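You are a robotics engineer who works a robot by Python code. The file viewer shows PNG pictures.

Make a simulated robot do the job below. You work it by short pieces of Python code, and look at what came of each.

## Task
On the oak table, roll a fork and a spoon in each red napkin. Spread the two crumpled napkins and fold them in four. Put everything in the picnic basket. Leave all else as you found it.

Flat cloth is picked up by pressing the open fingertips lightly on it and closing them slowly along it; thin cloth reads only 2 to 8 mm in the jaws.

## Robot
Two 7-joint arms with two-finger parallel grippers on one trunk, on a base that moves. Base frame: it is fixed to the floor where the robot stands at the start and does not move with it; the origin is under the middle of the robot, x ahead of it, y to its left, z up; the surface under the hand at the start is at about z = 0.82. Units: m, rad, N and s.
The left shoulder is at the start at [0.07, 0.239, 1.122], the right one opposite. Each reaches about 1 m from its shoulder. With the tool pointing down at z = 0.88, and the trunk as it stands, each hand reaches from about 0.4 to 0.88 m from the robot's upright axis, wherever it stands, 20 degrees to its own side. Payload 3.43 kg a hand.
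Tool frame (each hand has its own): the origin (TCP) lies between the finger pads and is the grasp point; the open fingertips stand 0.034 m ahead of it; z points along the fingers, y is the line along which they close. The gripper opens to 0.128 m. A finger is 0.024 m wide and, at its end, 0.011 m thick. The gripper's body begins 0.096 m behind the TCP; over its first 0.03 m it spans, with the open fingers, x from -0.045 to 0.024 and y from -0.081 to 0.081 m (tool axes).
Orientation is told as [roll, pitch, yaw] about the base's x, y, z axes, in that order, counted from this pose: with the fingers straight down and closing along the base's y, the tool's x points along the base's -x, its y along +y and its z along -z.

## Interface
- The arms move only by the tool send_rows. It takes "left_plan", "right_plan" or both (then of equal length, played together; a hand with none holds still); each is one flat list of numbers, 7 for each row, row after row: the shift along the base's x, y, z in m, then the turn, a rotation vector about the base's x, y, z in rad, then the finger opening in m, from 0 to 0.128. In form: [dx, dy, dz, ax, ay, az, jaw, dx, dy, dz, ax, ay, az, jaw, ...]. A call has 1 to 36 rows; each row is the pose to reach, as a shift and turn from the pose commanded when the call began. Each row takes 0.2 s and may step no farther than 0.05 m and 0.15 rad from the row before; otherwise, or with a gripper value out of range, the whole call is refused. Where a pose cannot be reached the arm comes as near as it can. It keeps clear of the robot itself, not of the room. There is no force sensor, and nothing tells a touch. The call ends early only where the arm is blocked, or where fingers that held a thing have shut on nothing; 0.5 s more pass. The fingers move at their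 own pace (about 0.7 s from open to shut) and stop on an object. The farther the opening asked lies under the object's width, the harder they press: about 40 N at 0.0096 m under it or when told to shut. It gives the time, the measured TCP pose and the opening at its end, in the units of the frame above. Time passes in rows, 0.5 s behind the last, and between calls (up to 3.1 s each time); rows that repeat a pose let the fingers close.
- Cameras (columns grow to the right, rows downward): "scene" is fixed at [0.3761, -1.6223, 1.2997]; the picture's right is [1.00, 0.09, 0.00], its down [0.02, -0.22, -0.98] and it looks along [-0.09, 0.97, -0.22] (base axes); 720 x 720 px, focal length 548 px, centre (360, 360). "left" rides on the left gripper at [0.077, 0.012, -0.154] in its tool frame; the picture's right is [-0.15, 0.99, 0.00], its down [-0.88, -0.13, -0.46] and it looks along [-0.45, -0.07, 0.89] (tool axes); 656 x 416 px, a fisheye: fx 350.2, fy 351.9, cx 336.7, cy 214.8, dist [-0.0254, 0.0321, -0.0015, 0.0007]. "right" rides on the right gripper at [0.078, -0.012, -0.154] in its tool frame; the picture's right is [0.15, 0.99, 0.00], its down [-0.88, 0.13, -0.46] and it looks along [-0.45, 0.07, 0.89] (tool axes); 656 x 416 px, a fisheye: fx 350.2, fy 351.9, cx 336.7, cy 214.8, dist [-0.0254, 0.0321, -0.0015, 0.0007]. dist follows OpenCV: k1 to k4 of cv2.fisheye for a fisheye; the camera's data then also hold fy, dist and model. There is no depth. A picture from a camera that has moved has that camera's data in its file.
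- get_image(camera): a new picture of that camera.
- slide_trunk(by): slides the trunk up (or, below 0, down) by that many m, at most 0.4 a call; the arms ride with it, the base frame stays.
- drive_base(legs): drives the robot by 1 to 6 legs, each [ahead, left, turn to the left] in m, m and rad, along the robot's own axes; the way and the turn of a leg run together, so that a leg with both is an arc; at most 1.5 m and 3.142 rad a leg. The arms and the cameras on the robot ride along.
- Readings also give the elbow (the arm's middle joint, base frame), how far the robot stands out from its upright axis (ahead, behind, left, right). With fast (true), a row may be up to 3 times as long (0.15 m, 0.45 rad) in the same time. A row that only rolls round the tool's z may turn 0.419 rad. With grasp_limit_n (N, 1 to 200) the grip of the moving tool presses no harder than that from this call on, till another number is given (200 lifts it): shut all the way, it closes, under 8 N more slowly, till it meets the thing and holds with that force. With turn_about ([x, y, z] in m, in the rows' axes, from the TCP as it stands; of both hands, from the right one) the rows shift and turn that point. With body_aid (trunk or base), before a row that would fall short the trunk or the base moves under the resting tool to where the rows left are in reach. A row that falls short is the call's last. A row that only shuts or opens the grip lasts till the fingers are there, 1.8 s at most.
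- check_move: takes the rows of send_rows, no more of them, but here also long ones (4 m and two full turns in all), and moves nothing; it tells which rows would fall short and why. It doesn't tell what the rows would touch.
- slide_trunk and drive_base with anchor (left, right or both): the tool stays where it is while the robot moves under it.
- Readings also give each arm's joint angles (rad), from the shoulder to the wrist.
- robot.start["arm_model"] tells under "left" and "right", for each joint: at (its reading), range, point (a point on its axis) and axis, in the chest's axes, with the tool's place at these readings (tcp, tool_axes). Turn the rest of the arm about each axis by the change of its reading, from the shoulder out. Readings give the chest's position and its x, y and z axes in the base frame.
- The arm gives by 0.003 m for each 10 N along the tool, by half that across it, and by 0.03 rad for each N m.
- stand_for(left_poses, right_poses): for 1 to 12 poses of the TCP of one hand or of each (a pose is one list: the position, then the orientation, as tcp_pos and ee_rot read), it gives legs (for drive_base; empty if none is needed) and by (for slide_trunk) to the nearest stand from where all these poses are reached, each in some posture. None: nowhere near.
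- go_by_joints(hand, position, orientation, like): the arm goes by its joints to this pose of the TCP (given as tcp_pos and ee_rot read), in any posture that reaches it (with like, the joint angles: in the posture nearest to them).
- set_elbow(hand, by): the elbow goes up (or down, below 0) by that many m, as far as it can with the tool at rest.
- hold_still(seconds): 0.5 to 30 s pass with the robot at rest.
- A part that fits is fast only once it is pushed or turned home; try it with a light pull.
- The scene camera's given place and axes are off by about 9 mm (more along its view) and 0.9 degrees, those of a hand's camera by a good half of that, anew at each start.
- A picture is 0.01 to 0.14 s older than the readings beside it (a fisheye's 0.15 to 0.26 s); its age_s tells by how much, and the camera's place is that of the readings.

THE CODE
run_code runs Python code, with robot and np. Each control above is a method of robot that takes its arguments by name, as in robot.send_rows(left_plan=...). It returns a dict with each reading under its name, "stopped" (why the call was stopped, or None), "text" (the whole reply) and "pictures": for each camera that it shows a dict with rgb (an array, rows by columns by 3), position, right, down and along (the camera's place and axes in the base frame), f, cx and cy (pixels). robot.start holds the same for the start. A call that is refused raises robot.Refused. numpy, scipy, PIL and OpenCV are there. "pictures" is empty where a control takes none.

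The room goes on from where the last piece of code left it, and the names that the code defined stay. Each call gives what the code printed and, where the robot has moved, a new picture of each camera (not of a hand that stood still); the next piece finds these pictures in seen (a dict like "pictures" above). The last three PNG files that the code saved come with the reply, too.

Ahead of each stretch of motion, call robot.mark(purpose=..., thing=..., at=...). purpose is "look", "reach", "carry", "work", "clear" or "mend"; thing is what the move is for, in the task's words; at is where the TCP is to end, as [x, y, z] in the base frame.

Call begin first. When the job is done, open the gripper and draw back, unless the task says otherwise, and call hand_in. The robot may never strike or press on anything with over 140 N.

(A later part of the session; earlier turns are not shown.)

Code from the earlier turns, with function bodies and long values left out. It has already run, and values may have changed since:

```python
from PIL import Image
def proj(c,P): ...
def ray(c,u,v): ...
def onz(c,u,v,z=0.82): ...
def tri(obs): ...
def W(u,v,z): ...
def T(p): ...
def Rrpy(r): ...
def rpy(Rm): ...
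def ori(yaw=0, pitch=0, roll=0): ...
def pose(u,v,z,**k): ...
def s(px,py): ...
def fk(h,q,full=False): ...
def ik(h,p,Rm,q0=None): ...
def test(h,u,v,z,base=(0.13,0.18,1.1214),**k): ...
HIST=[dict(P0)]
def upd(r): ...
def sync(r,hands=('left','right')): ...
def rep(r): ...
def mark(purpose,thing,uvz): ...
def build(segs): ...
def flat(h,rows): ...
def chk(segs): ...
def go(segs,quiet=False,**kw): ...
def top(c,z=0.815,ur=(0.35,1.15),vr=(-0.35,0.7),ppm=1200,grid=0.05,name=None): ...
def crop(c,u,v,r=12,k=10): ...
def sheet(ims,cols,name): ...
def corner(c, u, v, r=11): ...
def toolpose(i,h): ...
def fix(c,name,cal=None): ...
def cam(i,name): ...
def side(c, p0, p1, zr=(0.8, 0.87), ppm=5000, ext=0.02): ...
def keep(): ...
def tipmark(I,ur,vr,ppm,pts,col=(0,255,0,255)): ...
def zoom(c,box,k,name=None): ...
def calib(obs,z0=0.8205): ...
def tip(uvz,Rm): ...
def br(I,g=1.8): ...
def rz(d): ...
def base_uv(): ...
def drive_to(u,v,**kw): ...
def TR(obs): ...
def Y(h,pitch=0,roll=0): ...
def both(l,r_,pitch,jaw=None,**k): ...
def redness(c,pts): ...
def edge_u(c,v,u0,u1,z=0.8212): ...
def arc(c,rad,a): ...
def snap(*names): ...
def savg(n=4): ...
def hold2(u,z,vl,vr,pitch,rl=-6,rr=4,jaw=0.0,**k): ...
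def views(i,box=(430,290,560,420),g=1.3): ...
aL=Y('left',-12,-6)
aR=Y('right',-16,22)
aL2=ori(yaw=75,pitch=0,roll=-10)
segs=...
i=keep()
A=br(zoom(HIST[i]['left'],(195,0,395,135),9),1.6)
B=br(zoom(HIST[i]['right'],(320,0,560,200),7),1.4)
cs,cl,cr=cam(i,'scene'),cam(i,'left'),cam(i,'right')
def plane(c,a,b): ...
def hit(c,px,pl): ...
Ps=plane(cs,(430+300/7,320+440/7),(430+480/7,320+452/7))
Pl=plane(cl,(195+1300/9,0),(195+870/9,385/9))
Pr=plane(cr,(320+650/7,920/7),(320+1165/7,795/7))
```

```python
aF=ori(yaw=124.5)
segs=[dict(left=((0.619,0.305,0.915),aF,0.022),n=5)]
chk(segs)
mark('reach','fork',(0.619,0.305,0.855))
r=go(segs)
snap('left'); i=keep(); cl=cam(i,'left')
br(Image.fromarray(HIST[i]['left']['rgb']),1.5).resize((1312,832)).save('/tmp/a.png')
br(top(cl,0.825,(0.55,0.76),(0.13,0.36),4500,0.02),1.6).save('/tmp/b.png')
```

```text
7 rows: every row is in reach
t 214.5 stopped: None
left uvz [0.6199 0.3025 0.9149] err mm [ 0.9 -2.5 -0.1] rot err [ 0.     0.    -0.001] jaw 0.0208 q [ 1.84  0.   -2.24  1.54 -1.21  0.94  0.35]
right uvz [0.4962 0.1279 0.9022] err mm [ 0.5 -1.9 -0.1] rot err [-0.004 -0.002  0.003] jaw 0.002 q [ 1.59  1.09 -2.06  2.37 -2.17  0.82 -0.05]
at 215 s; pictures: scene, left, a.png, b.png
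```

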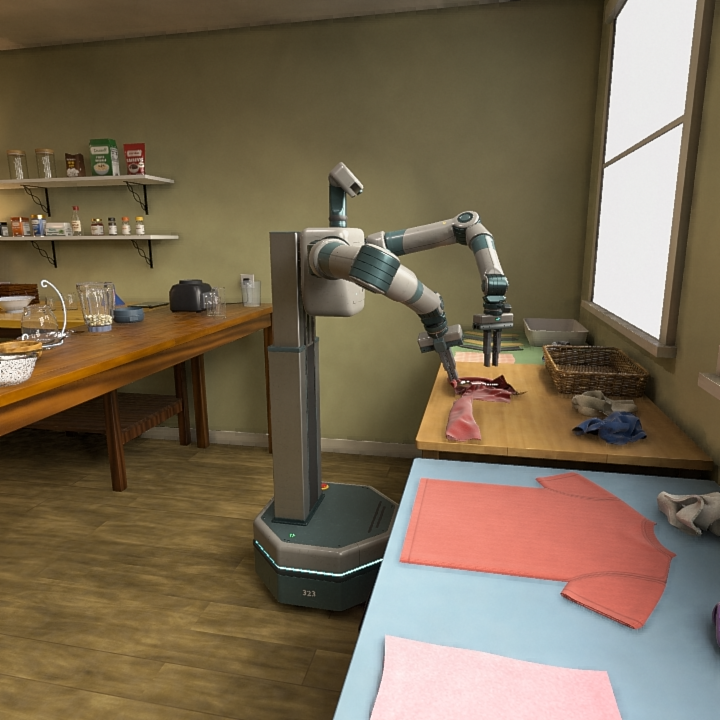

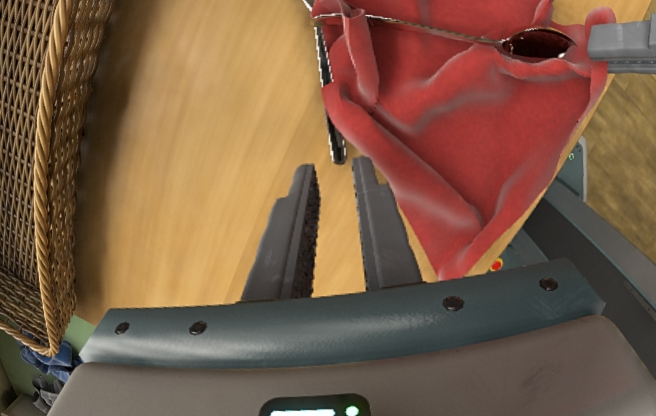

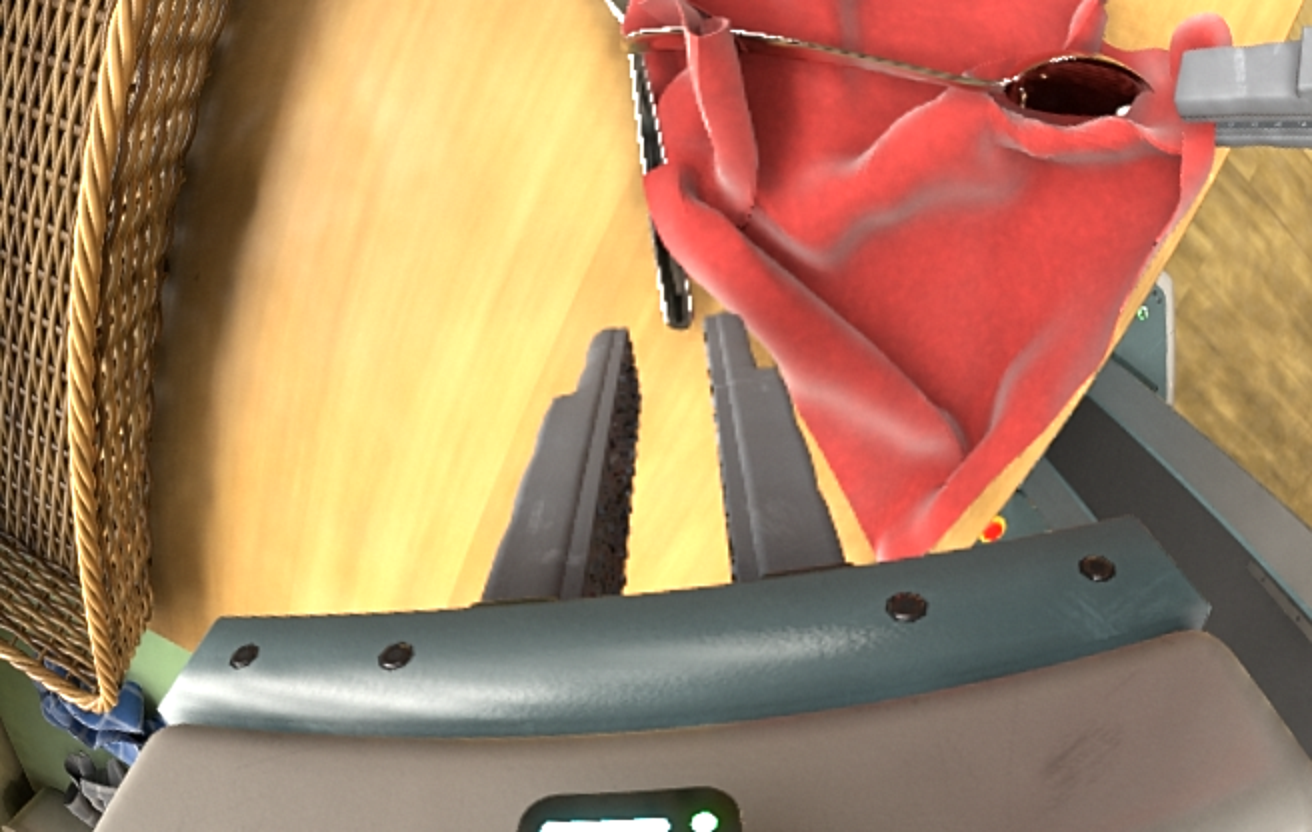

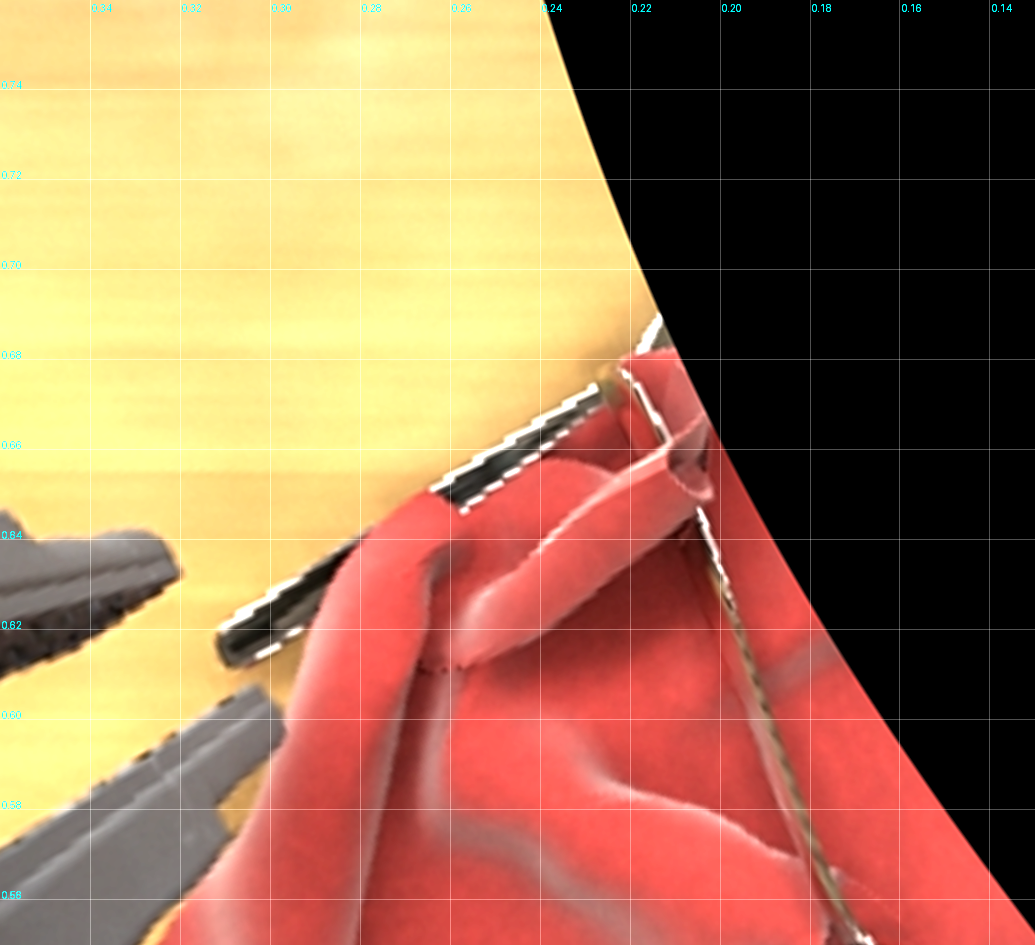

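```python
aC=ori(yaw=124.5,pitch=5,roll=-4)
segs=[dict(left=(tip((0.653,0.222,0.895),aC),aC,0.042),n=3),
      dict(left=(tip((0.655,0.217,0.852),aC),aC,0.042),n=3)]
chk(segs)
mark('mend','red napkin',tip((0.655,0.217,0.852),aC))
r=go(segs)
snap('left','right'); i=keep()
sheet([br(zoom(HIST[i]['left'],(200,0,520,260),3.2),1.5),br(zoom(HIST[i]['right'],(300,0,620,260),3.2),1.3)],2,'/tmp/a.png')
br(zoom(HIST[i]['scene'],(445,355,535,405),14),1.3).save('/tmp/e.png')
```

```text
6 rows: every row is in reach
t 216.3 stopped: None
left uvz [0.6593 0.2176 0.8859] err mm [ 1.3 -1.7  0.1] rot err [0.001 0.001 0.001] jaw 0.0419 q [ 1.65 -0.15 -2.13  1.09 -1.09  1.09  0.11]
right uvz [0.4962 0.1277 0.9022] err mm [ 0.6 -2.1 -0.1] rot err [-0.004 -0.002  0.003] jaw 0.002 q [ 1.59  1.09 -2.06  2.37 -2.17  0.82 -0.05]
at 216 s; pictures: scene, left, e.png
```

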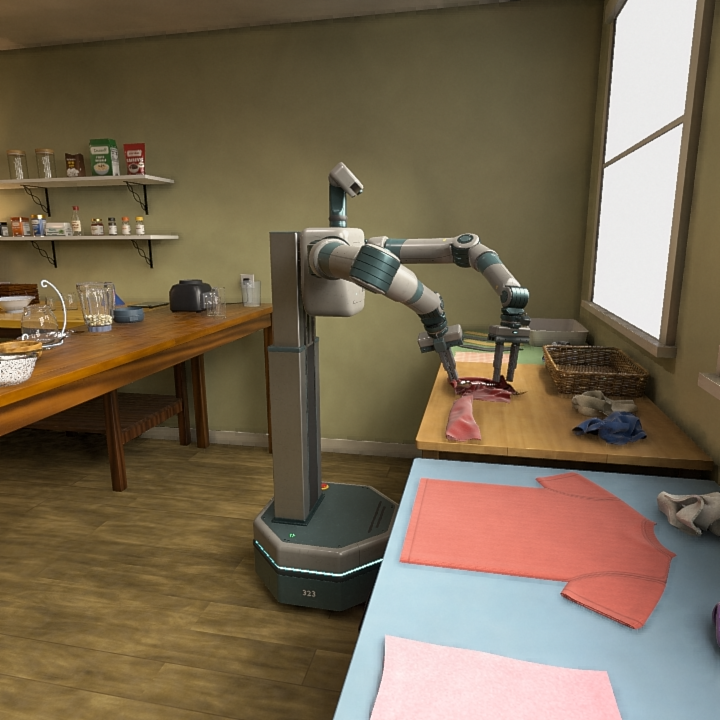

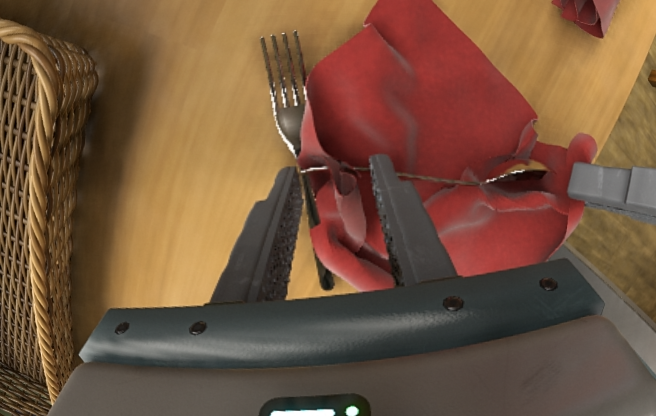

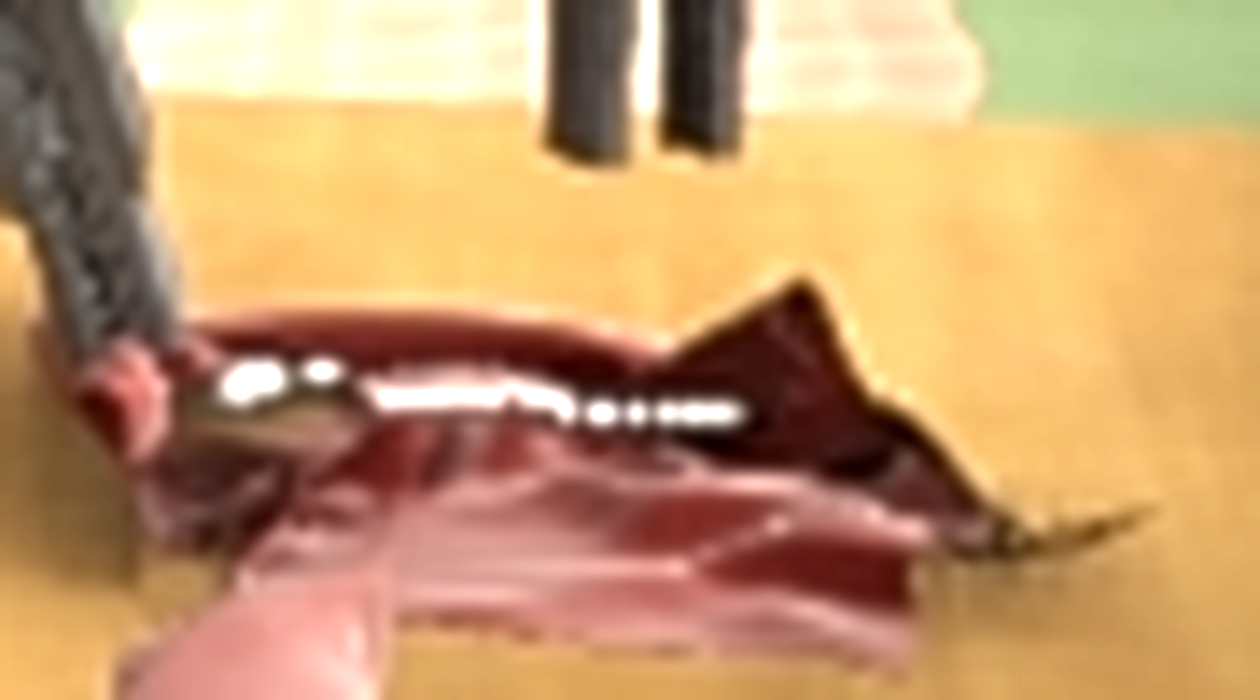

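```python
mark('mend','spoon',tip((0.675,0.225,0.862),aC))
r=go([dict(left=(None,None,0.0),n=5),dict(left=(None,None,0.0),n=1)],grasp_limit_n=25)
aR2=Y('right',-10,22)
segs=[dict(left=(tip((0.672,0.224,0.868),aC),aC,0.0),right=(tip((0.462,0.125,0.872),aR2),aR2,0.0),n=8)]
chk(segs)
if r['left_grip_width']>0.001:
    r=go(segs)
snap('left','right','scene'); i=keep()
sheet([br(zoom(HIST[i]['left'],(250,0,650,300),2.5),1.5),br(zoom(HIST[i]['right'],(260,0,660,300),2.5),1.3)],2,'/tmp/a.png')
br(zoom(HIST[i]['scene'],(435,355,535,405),14),1.3).save('/tmp/e.png')
```

```text
t 219.7 stopped: None
left uvz [0.6586 0.2175 0.8854] err mm [ 0.6 -1.8 -0.4] rot err [-0.003 -0.     0.001] jaw 0.0023 q [ 1.65 -0.14 -2.12  1.1  -1.1   1.09  0.11]
right uvz [0.4963 0.1278 0.9021] err mm [ 0.7 -2.  -0.2] rot err [-0.004 -0.002  0.003] jaw 0.002 q [ 1.59  1.09 -2.06  2.37 -2.17  0.82 -0.05]
8 rows: every row is in reach
t 222.0 stopped: None
left uvz [0.6747 0.2231 0.901 ] err mm [-0.2 -3.2 -0.8] rot err [-0.007  0.008  0.001] jaw 0.0023 q [ 1.65 -0.14 -2.1   1.04 -1.08  1.13  0.05]
right uvz [0.4578 0.1105 0.9041] err mm [ 1.7 -2.   1.1] rot err [ 0.    -0.012 -0.001] jaw 0.002 q [ 1.64  1.16 -2.11  2.4  -2.03  0.82 -0.18]
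at 222 s; pictures: scene, right, left, a.png, e.png
```

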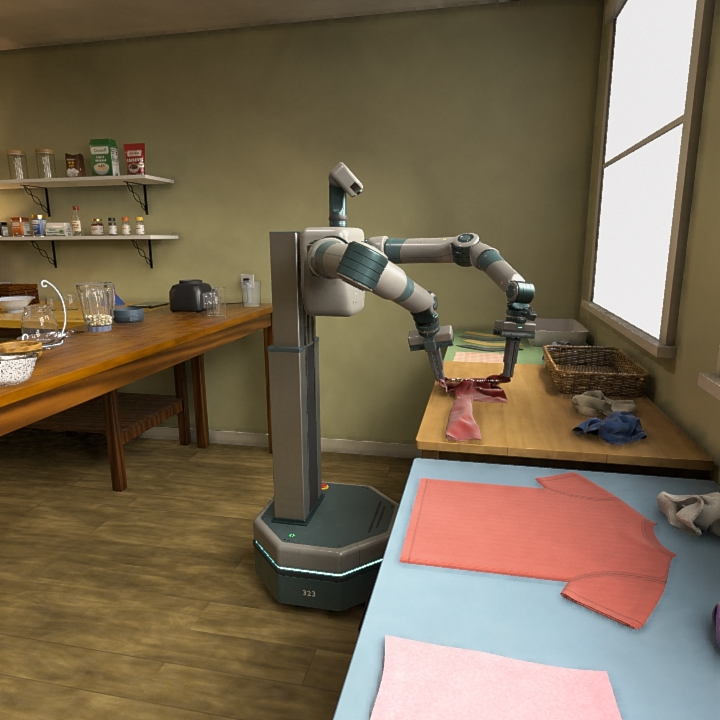

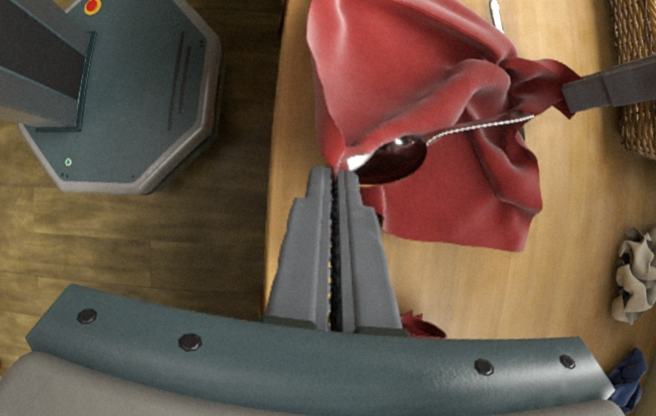

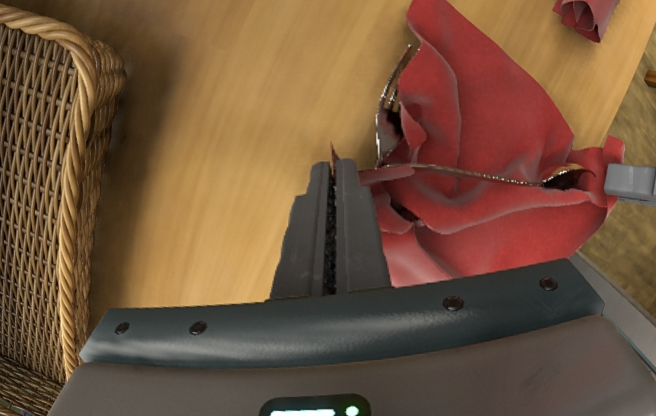

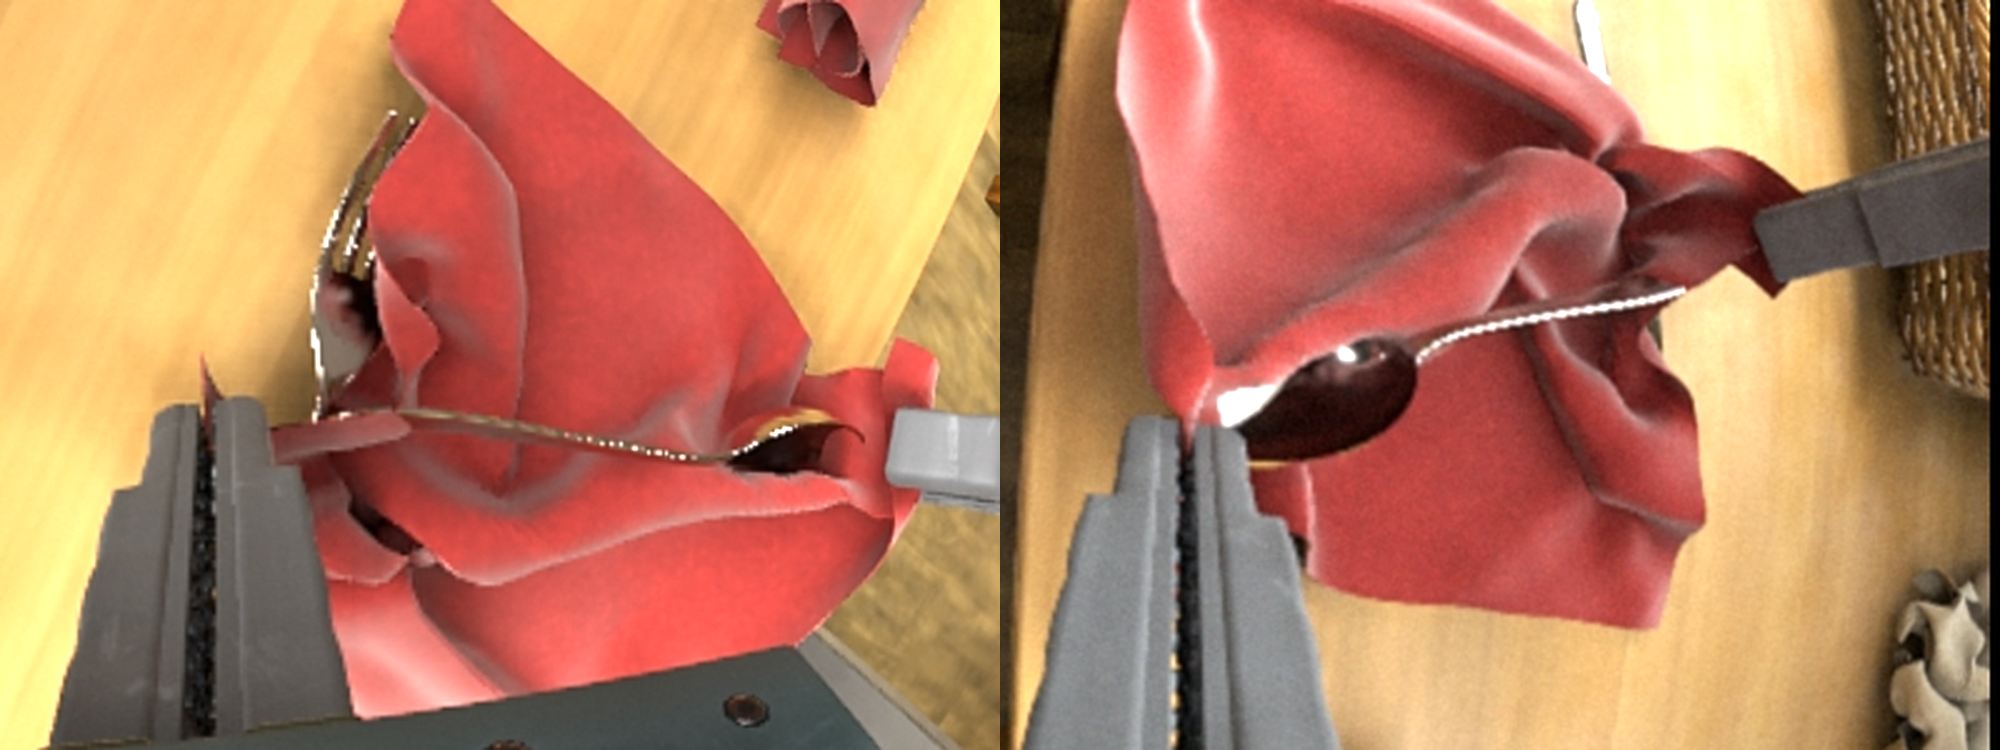

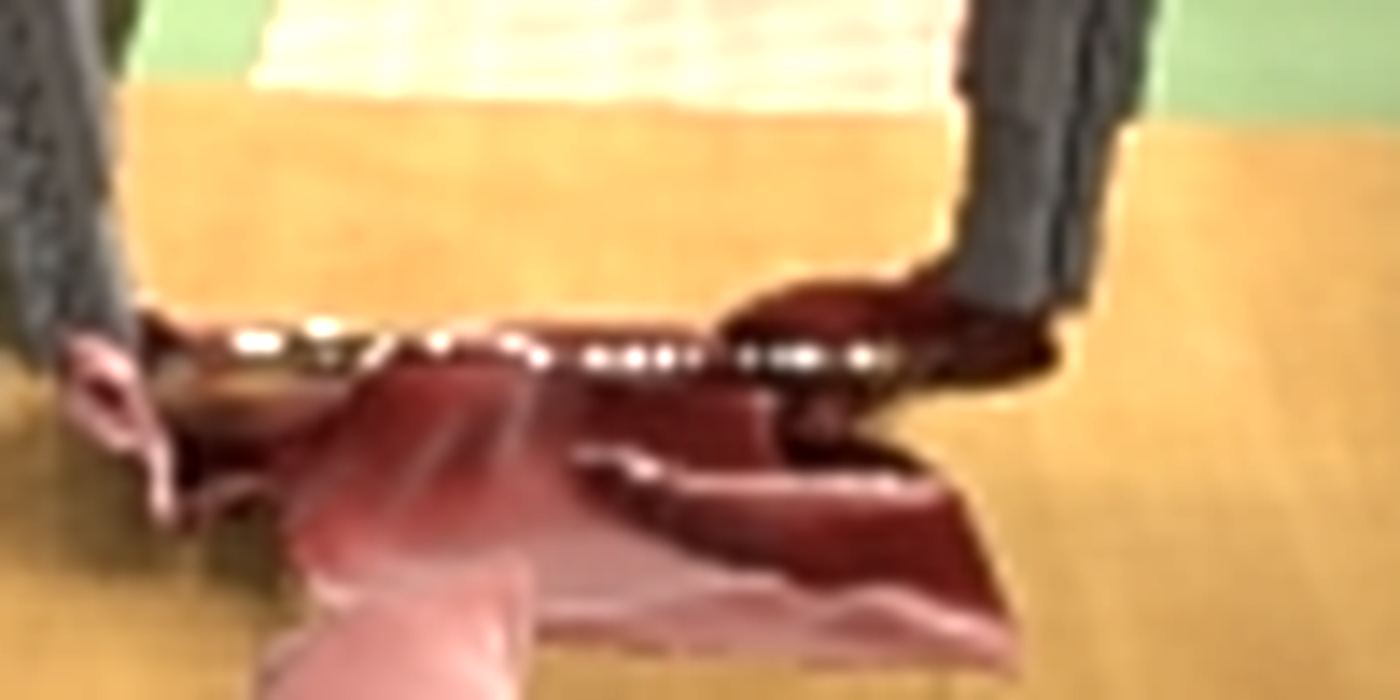

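```python
mark('mend','spoon',tip((0.70,0.238,0.862),aC))
segs=[dict(left=(tip((0.700,0.238,0.862),aC),aC,0.0),n=6)]
chk(segs)
r=go(segs)
snap('left','right','scene'); i=keep()
sheet([br(zoom(HIST[i]['left'],(250,0,650,300),2.5),1.5),br(zoom(HIST[i]['right'],(260,0,660,300),2.5),1.3)],2,'/tmp/a.png')
br(zoom(HIST[i]['scene'],(435,355,535,405),14),1.3).save('/tmp/e.png')
```

```text
6 rows: every row is in reach
t 223.9 stopped: None
left uvz [0.7003 0.2358 0.8949] err mm [-2.6 -4.6 -0.9] rot err [-0.009  0.015 -0.001] jaw 0.003 q [ 1.61 -0.14 -2.09  0.92 -1.06  1.18 -0.04]
right uvz [0.4596 0.111  0.9039] err mm [ 3.5 -1.5  0.9] rot err [ 0.005 -0.02  -0.001] jaw 0.002 q [ 1.63  1.16 -2.11  2.4  -2.04  0.81 -0.18]
at 224 s; pictures: scene, left, a.png, e.png
```

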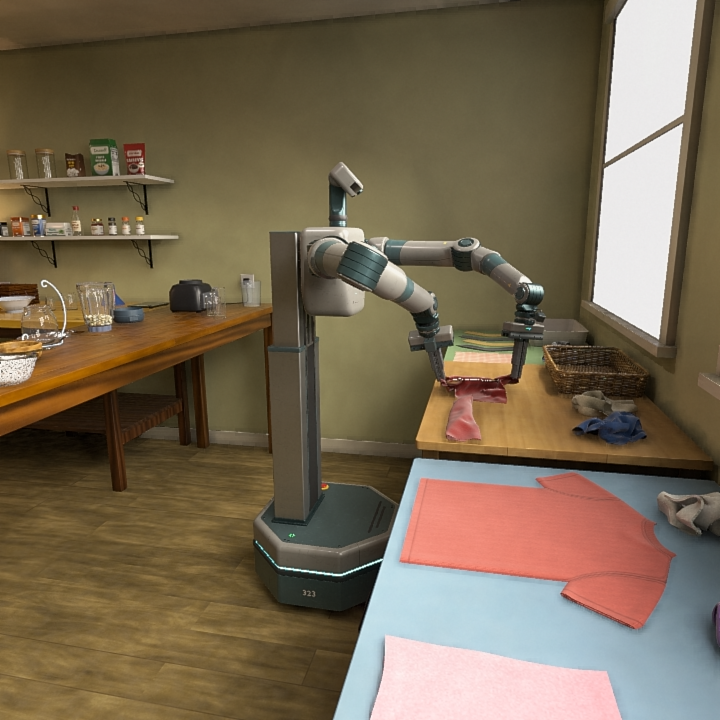

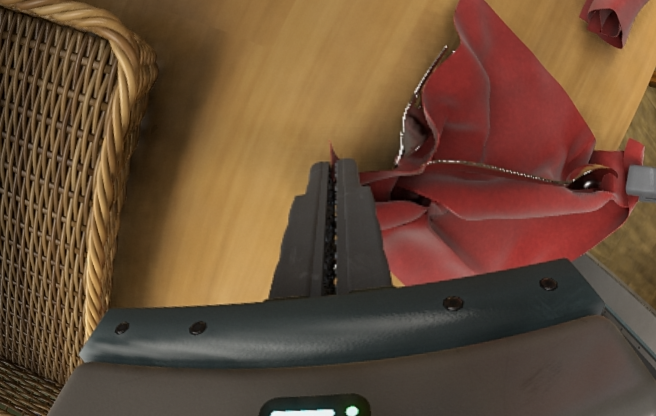

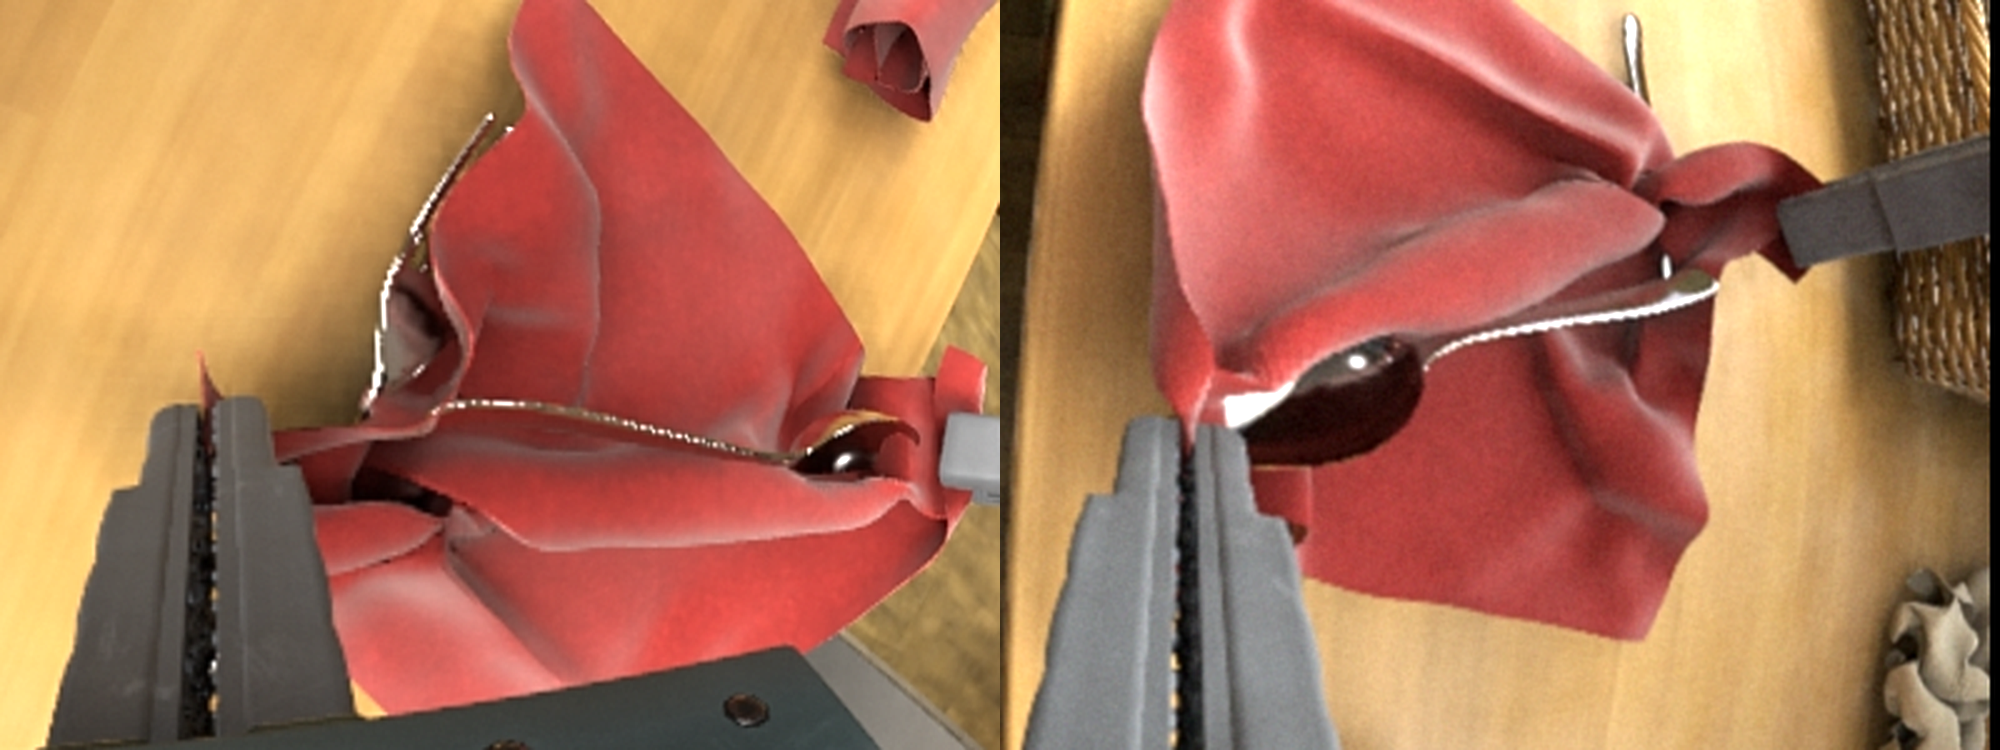

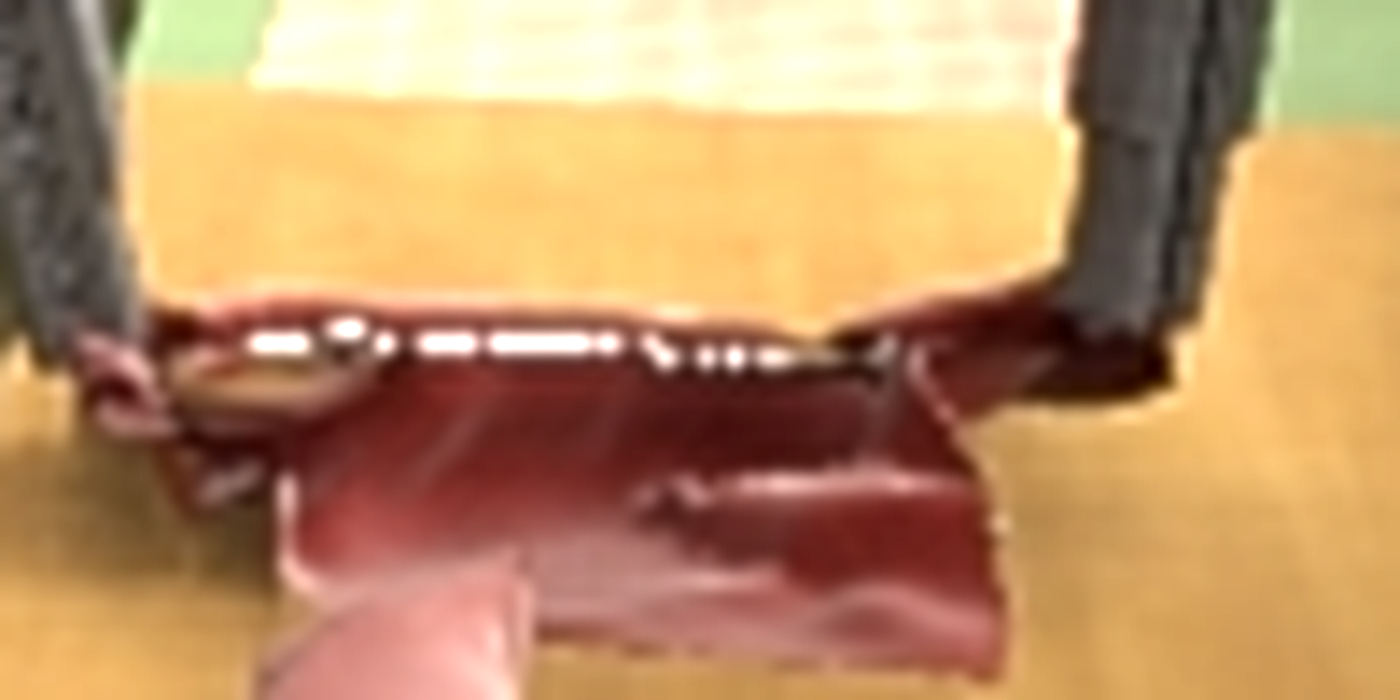

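```python
mark('mend','spoon',tip((0.712,0.252,0.856),aC))
segs=[dict(left=(tip((0.712,0.252,0.856),aC),aC,0.0),n=4)]
r=go(segs)
snap('left','right','scene'); i=keep()
sheet([br(zoom(HIST[i]['left'],(300,50,650,300),3),1.5),br(zoom(HIST[i]['right'],(300,0,650,250),3),1.3)],2,'/tmp/a.png')
br(zoom(HIST[i]['scene'],(435,355,535,405),14),1.3).save('/tmp/e.png')
```

```text
t 225.6 stopped: None
left uvz [0.7167 0.2519 0.8898] err mm [ 1.7 -2.5  0. ] rot err [ 0.003  0.001 -0.001] jaw 0.0023 q [ 1.6  -0.14 -2.1   0.87 -1.08  1.19 -0.09]
right uvz [0.4559 0.1098 0.9031] err mm [-0.2 -2.6  0.1] rot err [-0.003 -0.001  0.002] jaw 0.002 q [ 1.64  1.16 -2.11  2.4  -2.02  0.82 -0.19]
at 226 s; pictures: scene, right, left, e.png
```

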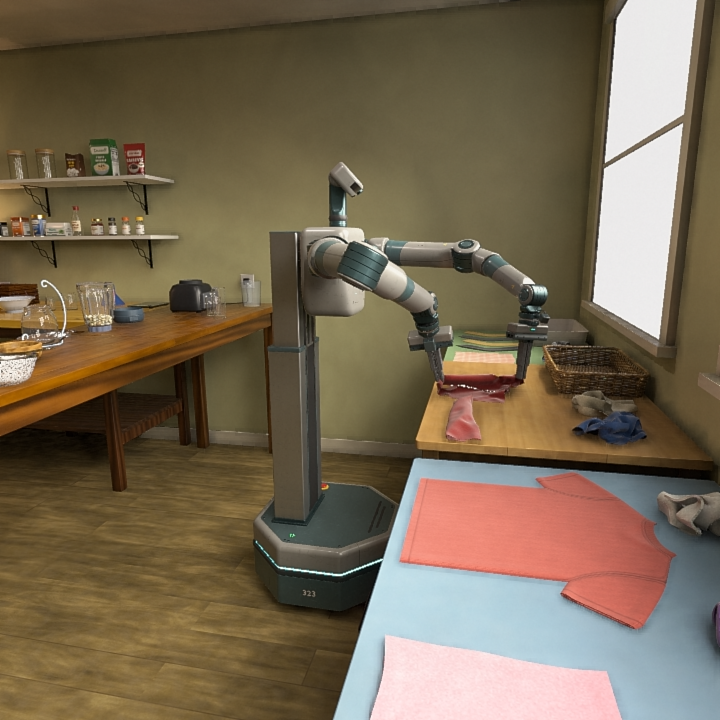

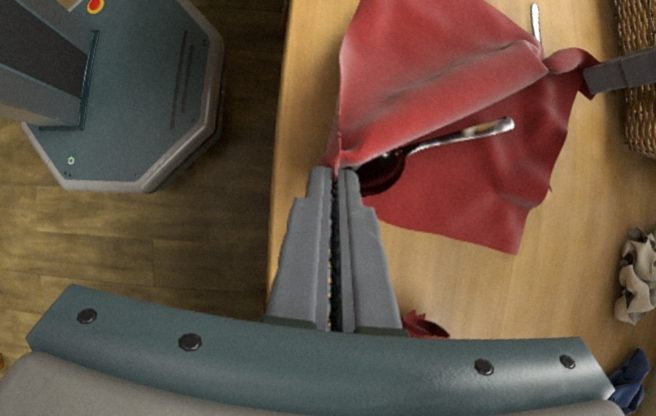

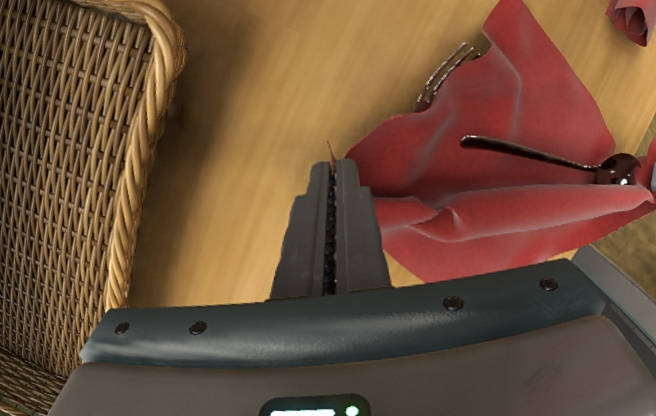

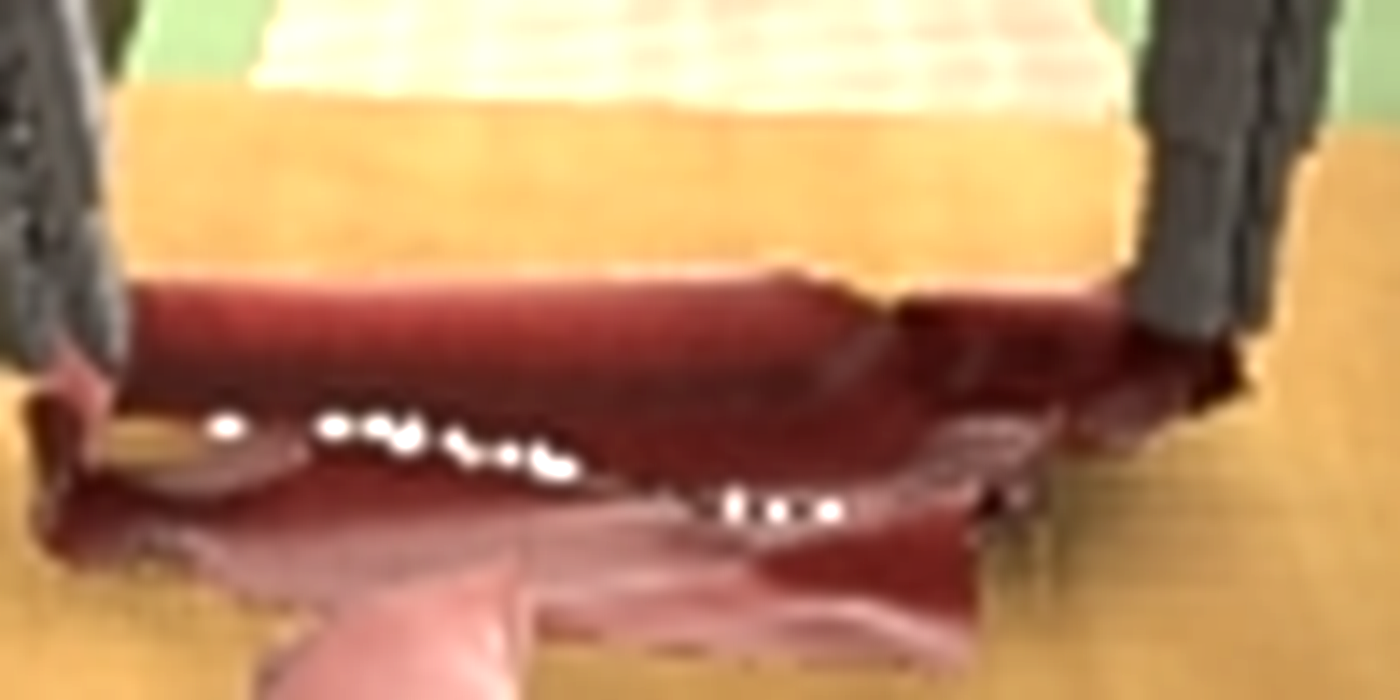

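View /tmp/a.png

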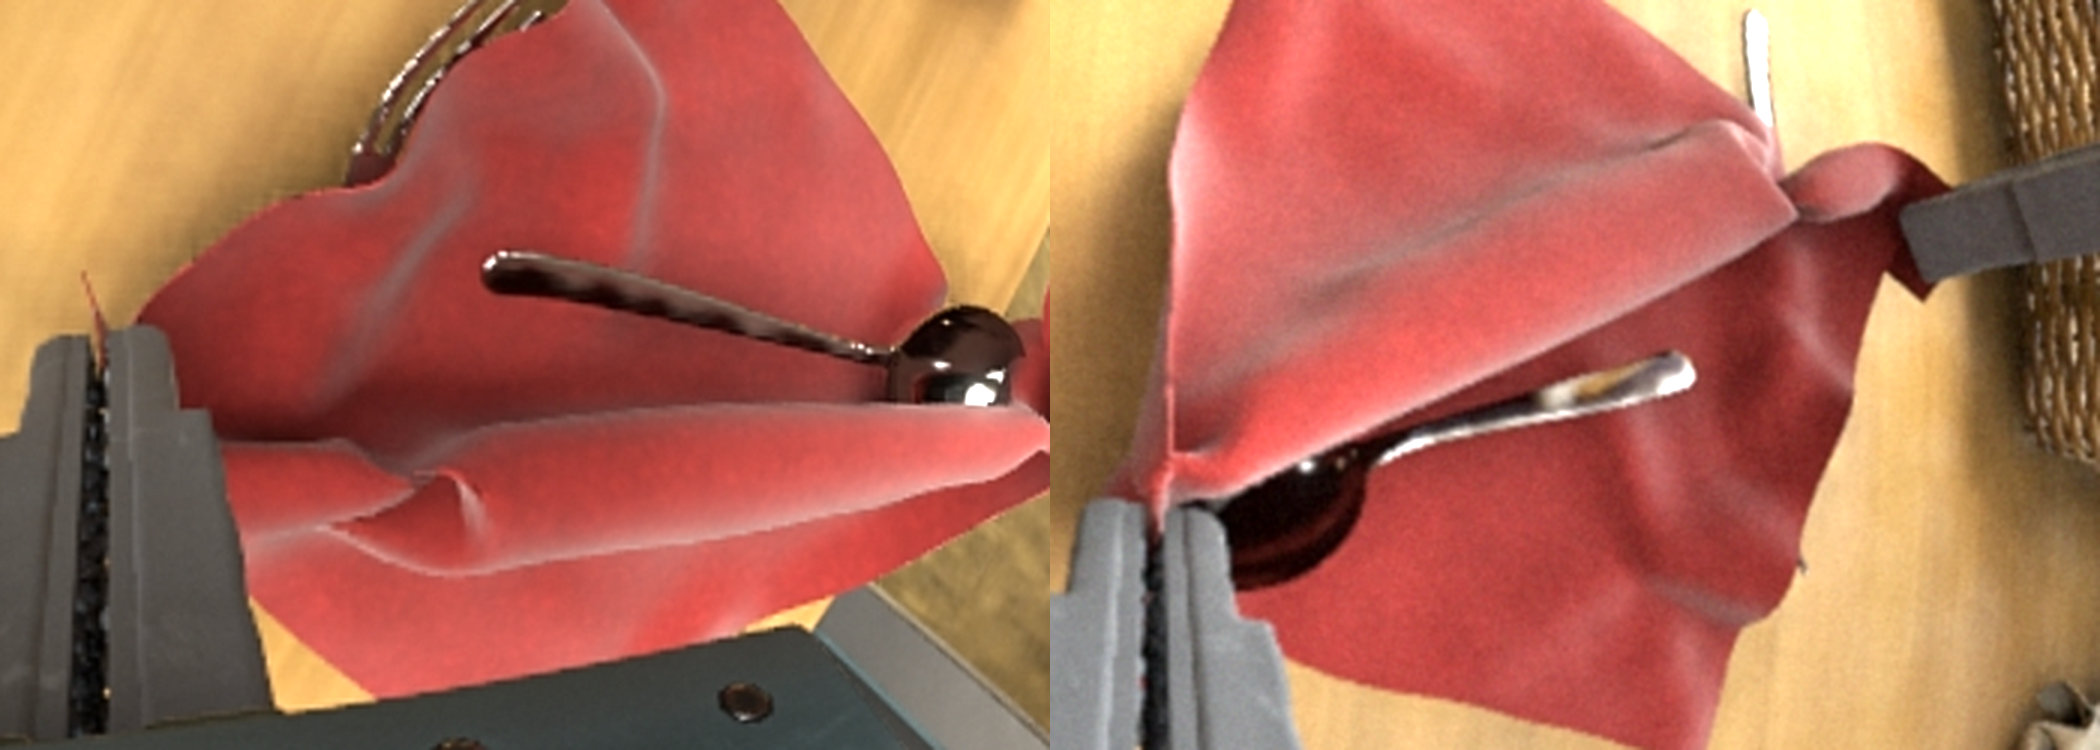

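```python
aC2=ori(yaw=124.5,pitch=0,roll=-4)
mark('mend','red napkin',tip((0.725,0.315,0.875),aC2))
segs=[dict(left=(tip((0.725,0.315,0.875),aC2),aC2,0.0),n=6)]
chk(segs)
r=go(segs)
snap('left','right','scene'); i=keep()
views(i,(430,330,560,420))
```

```text
6 rows: every row is in reach
t 228.3 stopped: None
left uvz [0.7259 0.315  0.9087] err mm [ 0.9 -2.4 -0.2] rot err [-0.003  0.001 -0.001] jaw 0.0023 q [ 1.69  0.02 -2.15  1.13 -1.14  1.05 -0.  ]
right uvz [0.4567 0.1101 0.903 ] err mm [ 0.6 -2.3 -0. ] rot err [-0.002 -0.005  0.   ] jaw 0.002 q [ 1.63  1.16 -2.11  2.4  -2.03  0.82 -0.18]
at 228 s; pictures: scene, left, a.png, c.png
```

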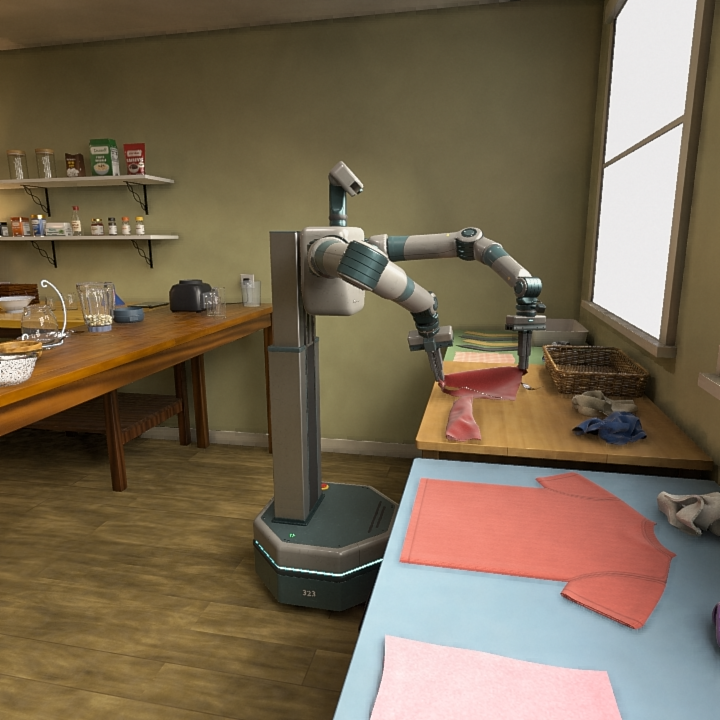

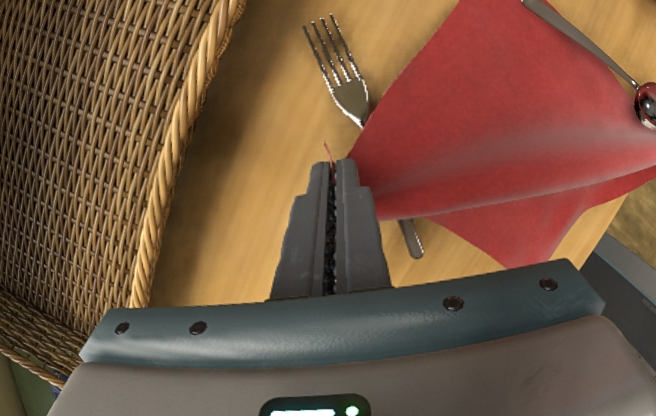

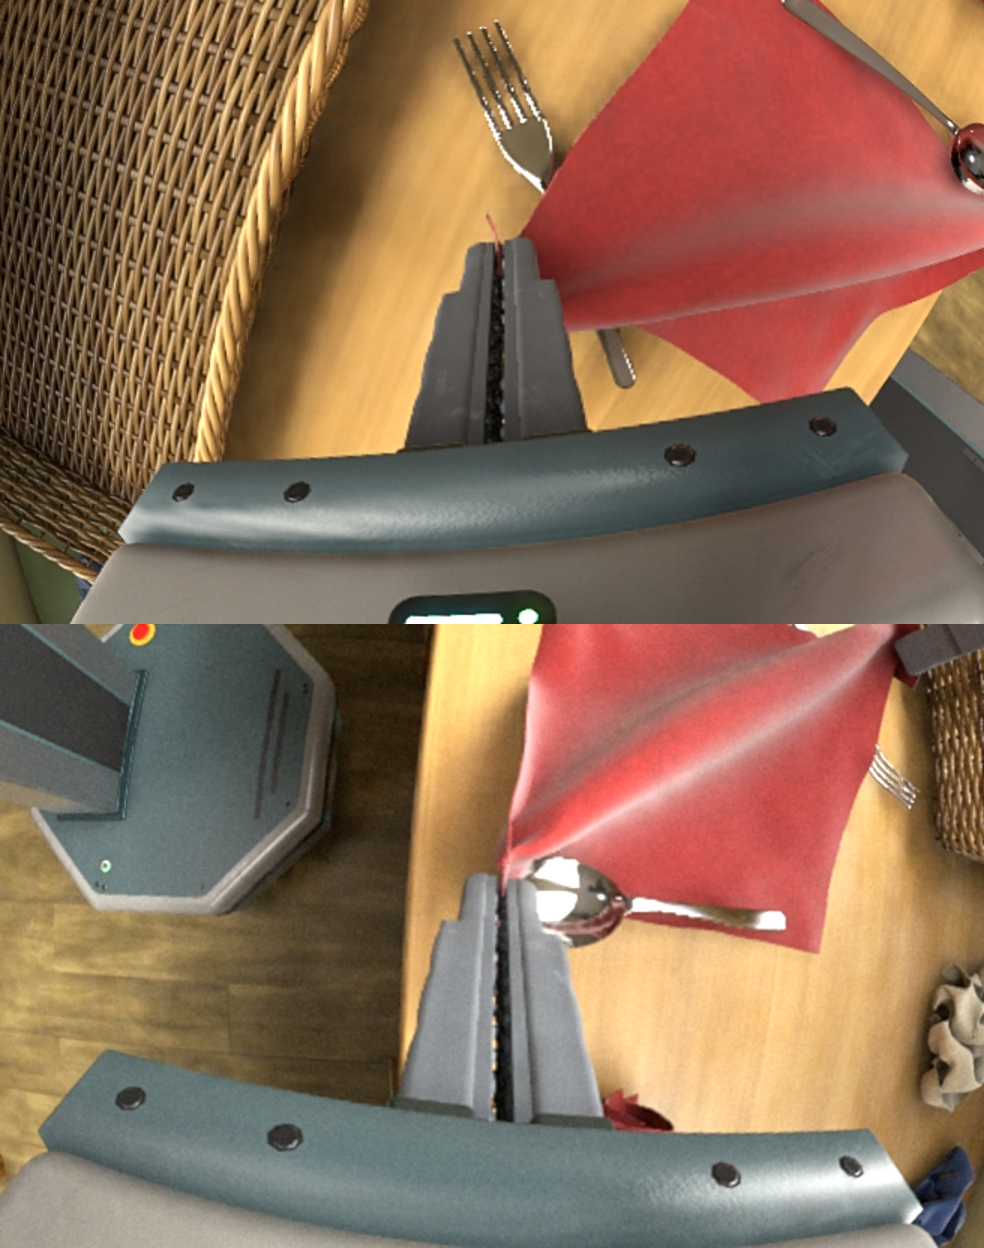

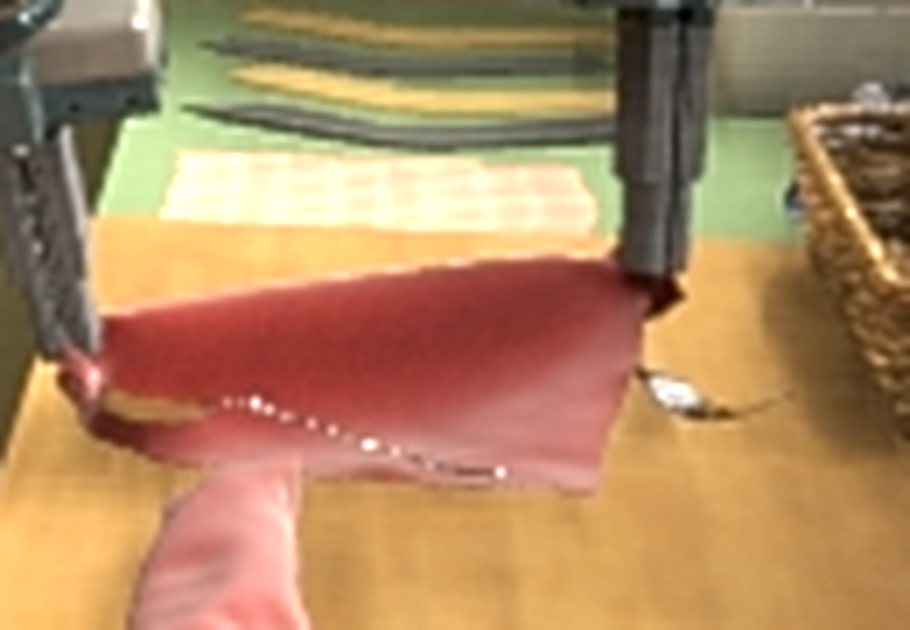

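```python
cs,cl,cr=cam(i,'scene'),cam(i,'left'),cam(i,'right')
sheet([br(top(cl,0.823,(0.40,0.80),(0.0,0.42),2300,0.05),1.4),br(top(cr,0.823,(0.40,0.80),(0.0,0.42),2300,0.05),1.1)],2,'/tmp/c.png')
sheet([br(zoom(HIST[i]['right'],(300,130,440,240),7),1.1),br(zoom(HIST[i]['scene'],(432,368,482,408),19),1.3)],2,'/tmp/a.png')
print('neck',TR([(cl,637,85),(cr,418,187)]),'end',TR([(cl,521,-1),(cr,523,197.5),(cs,430+503/7,330+472/7)]))
```

```text
neck (array([0.5293, 0.1263, 0.8456]), [[-0.0, 0.0], [0.0, 0.0]]) end (array([0.6526, 0.1287, 0.8214]), [[3.8, -0.8], [-0.2, -2.7], [0.7, 0.5]])
at 228 s; pictures: c.png, a.png
```

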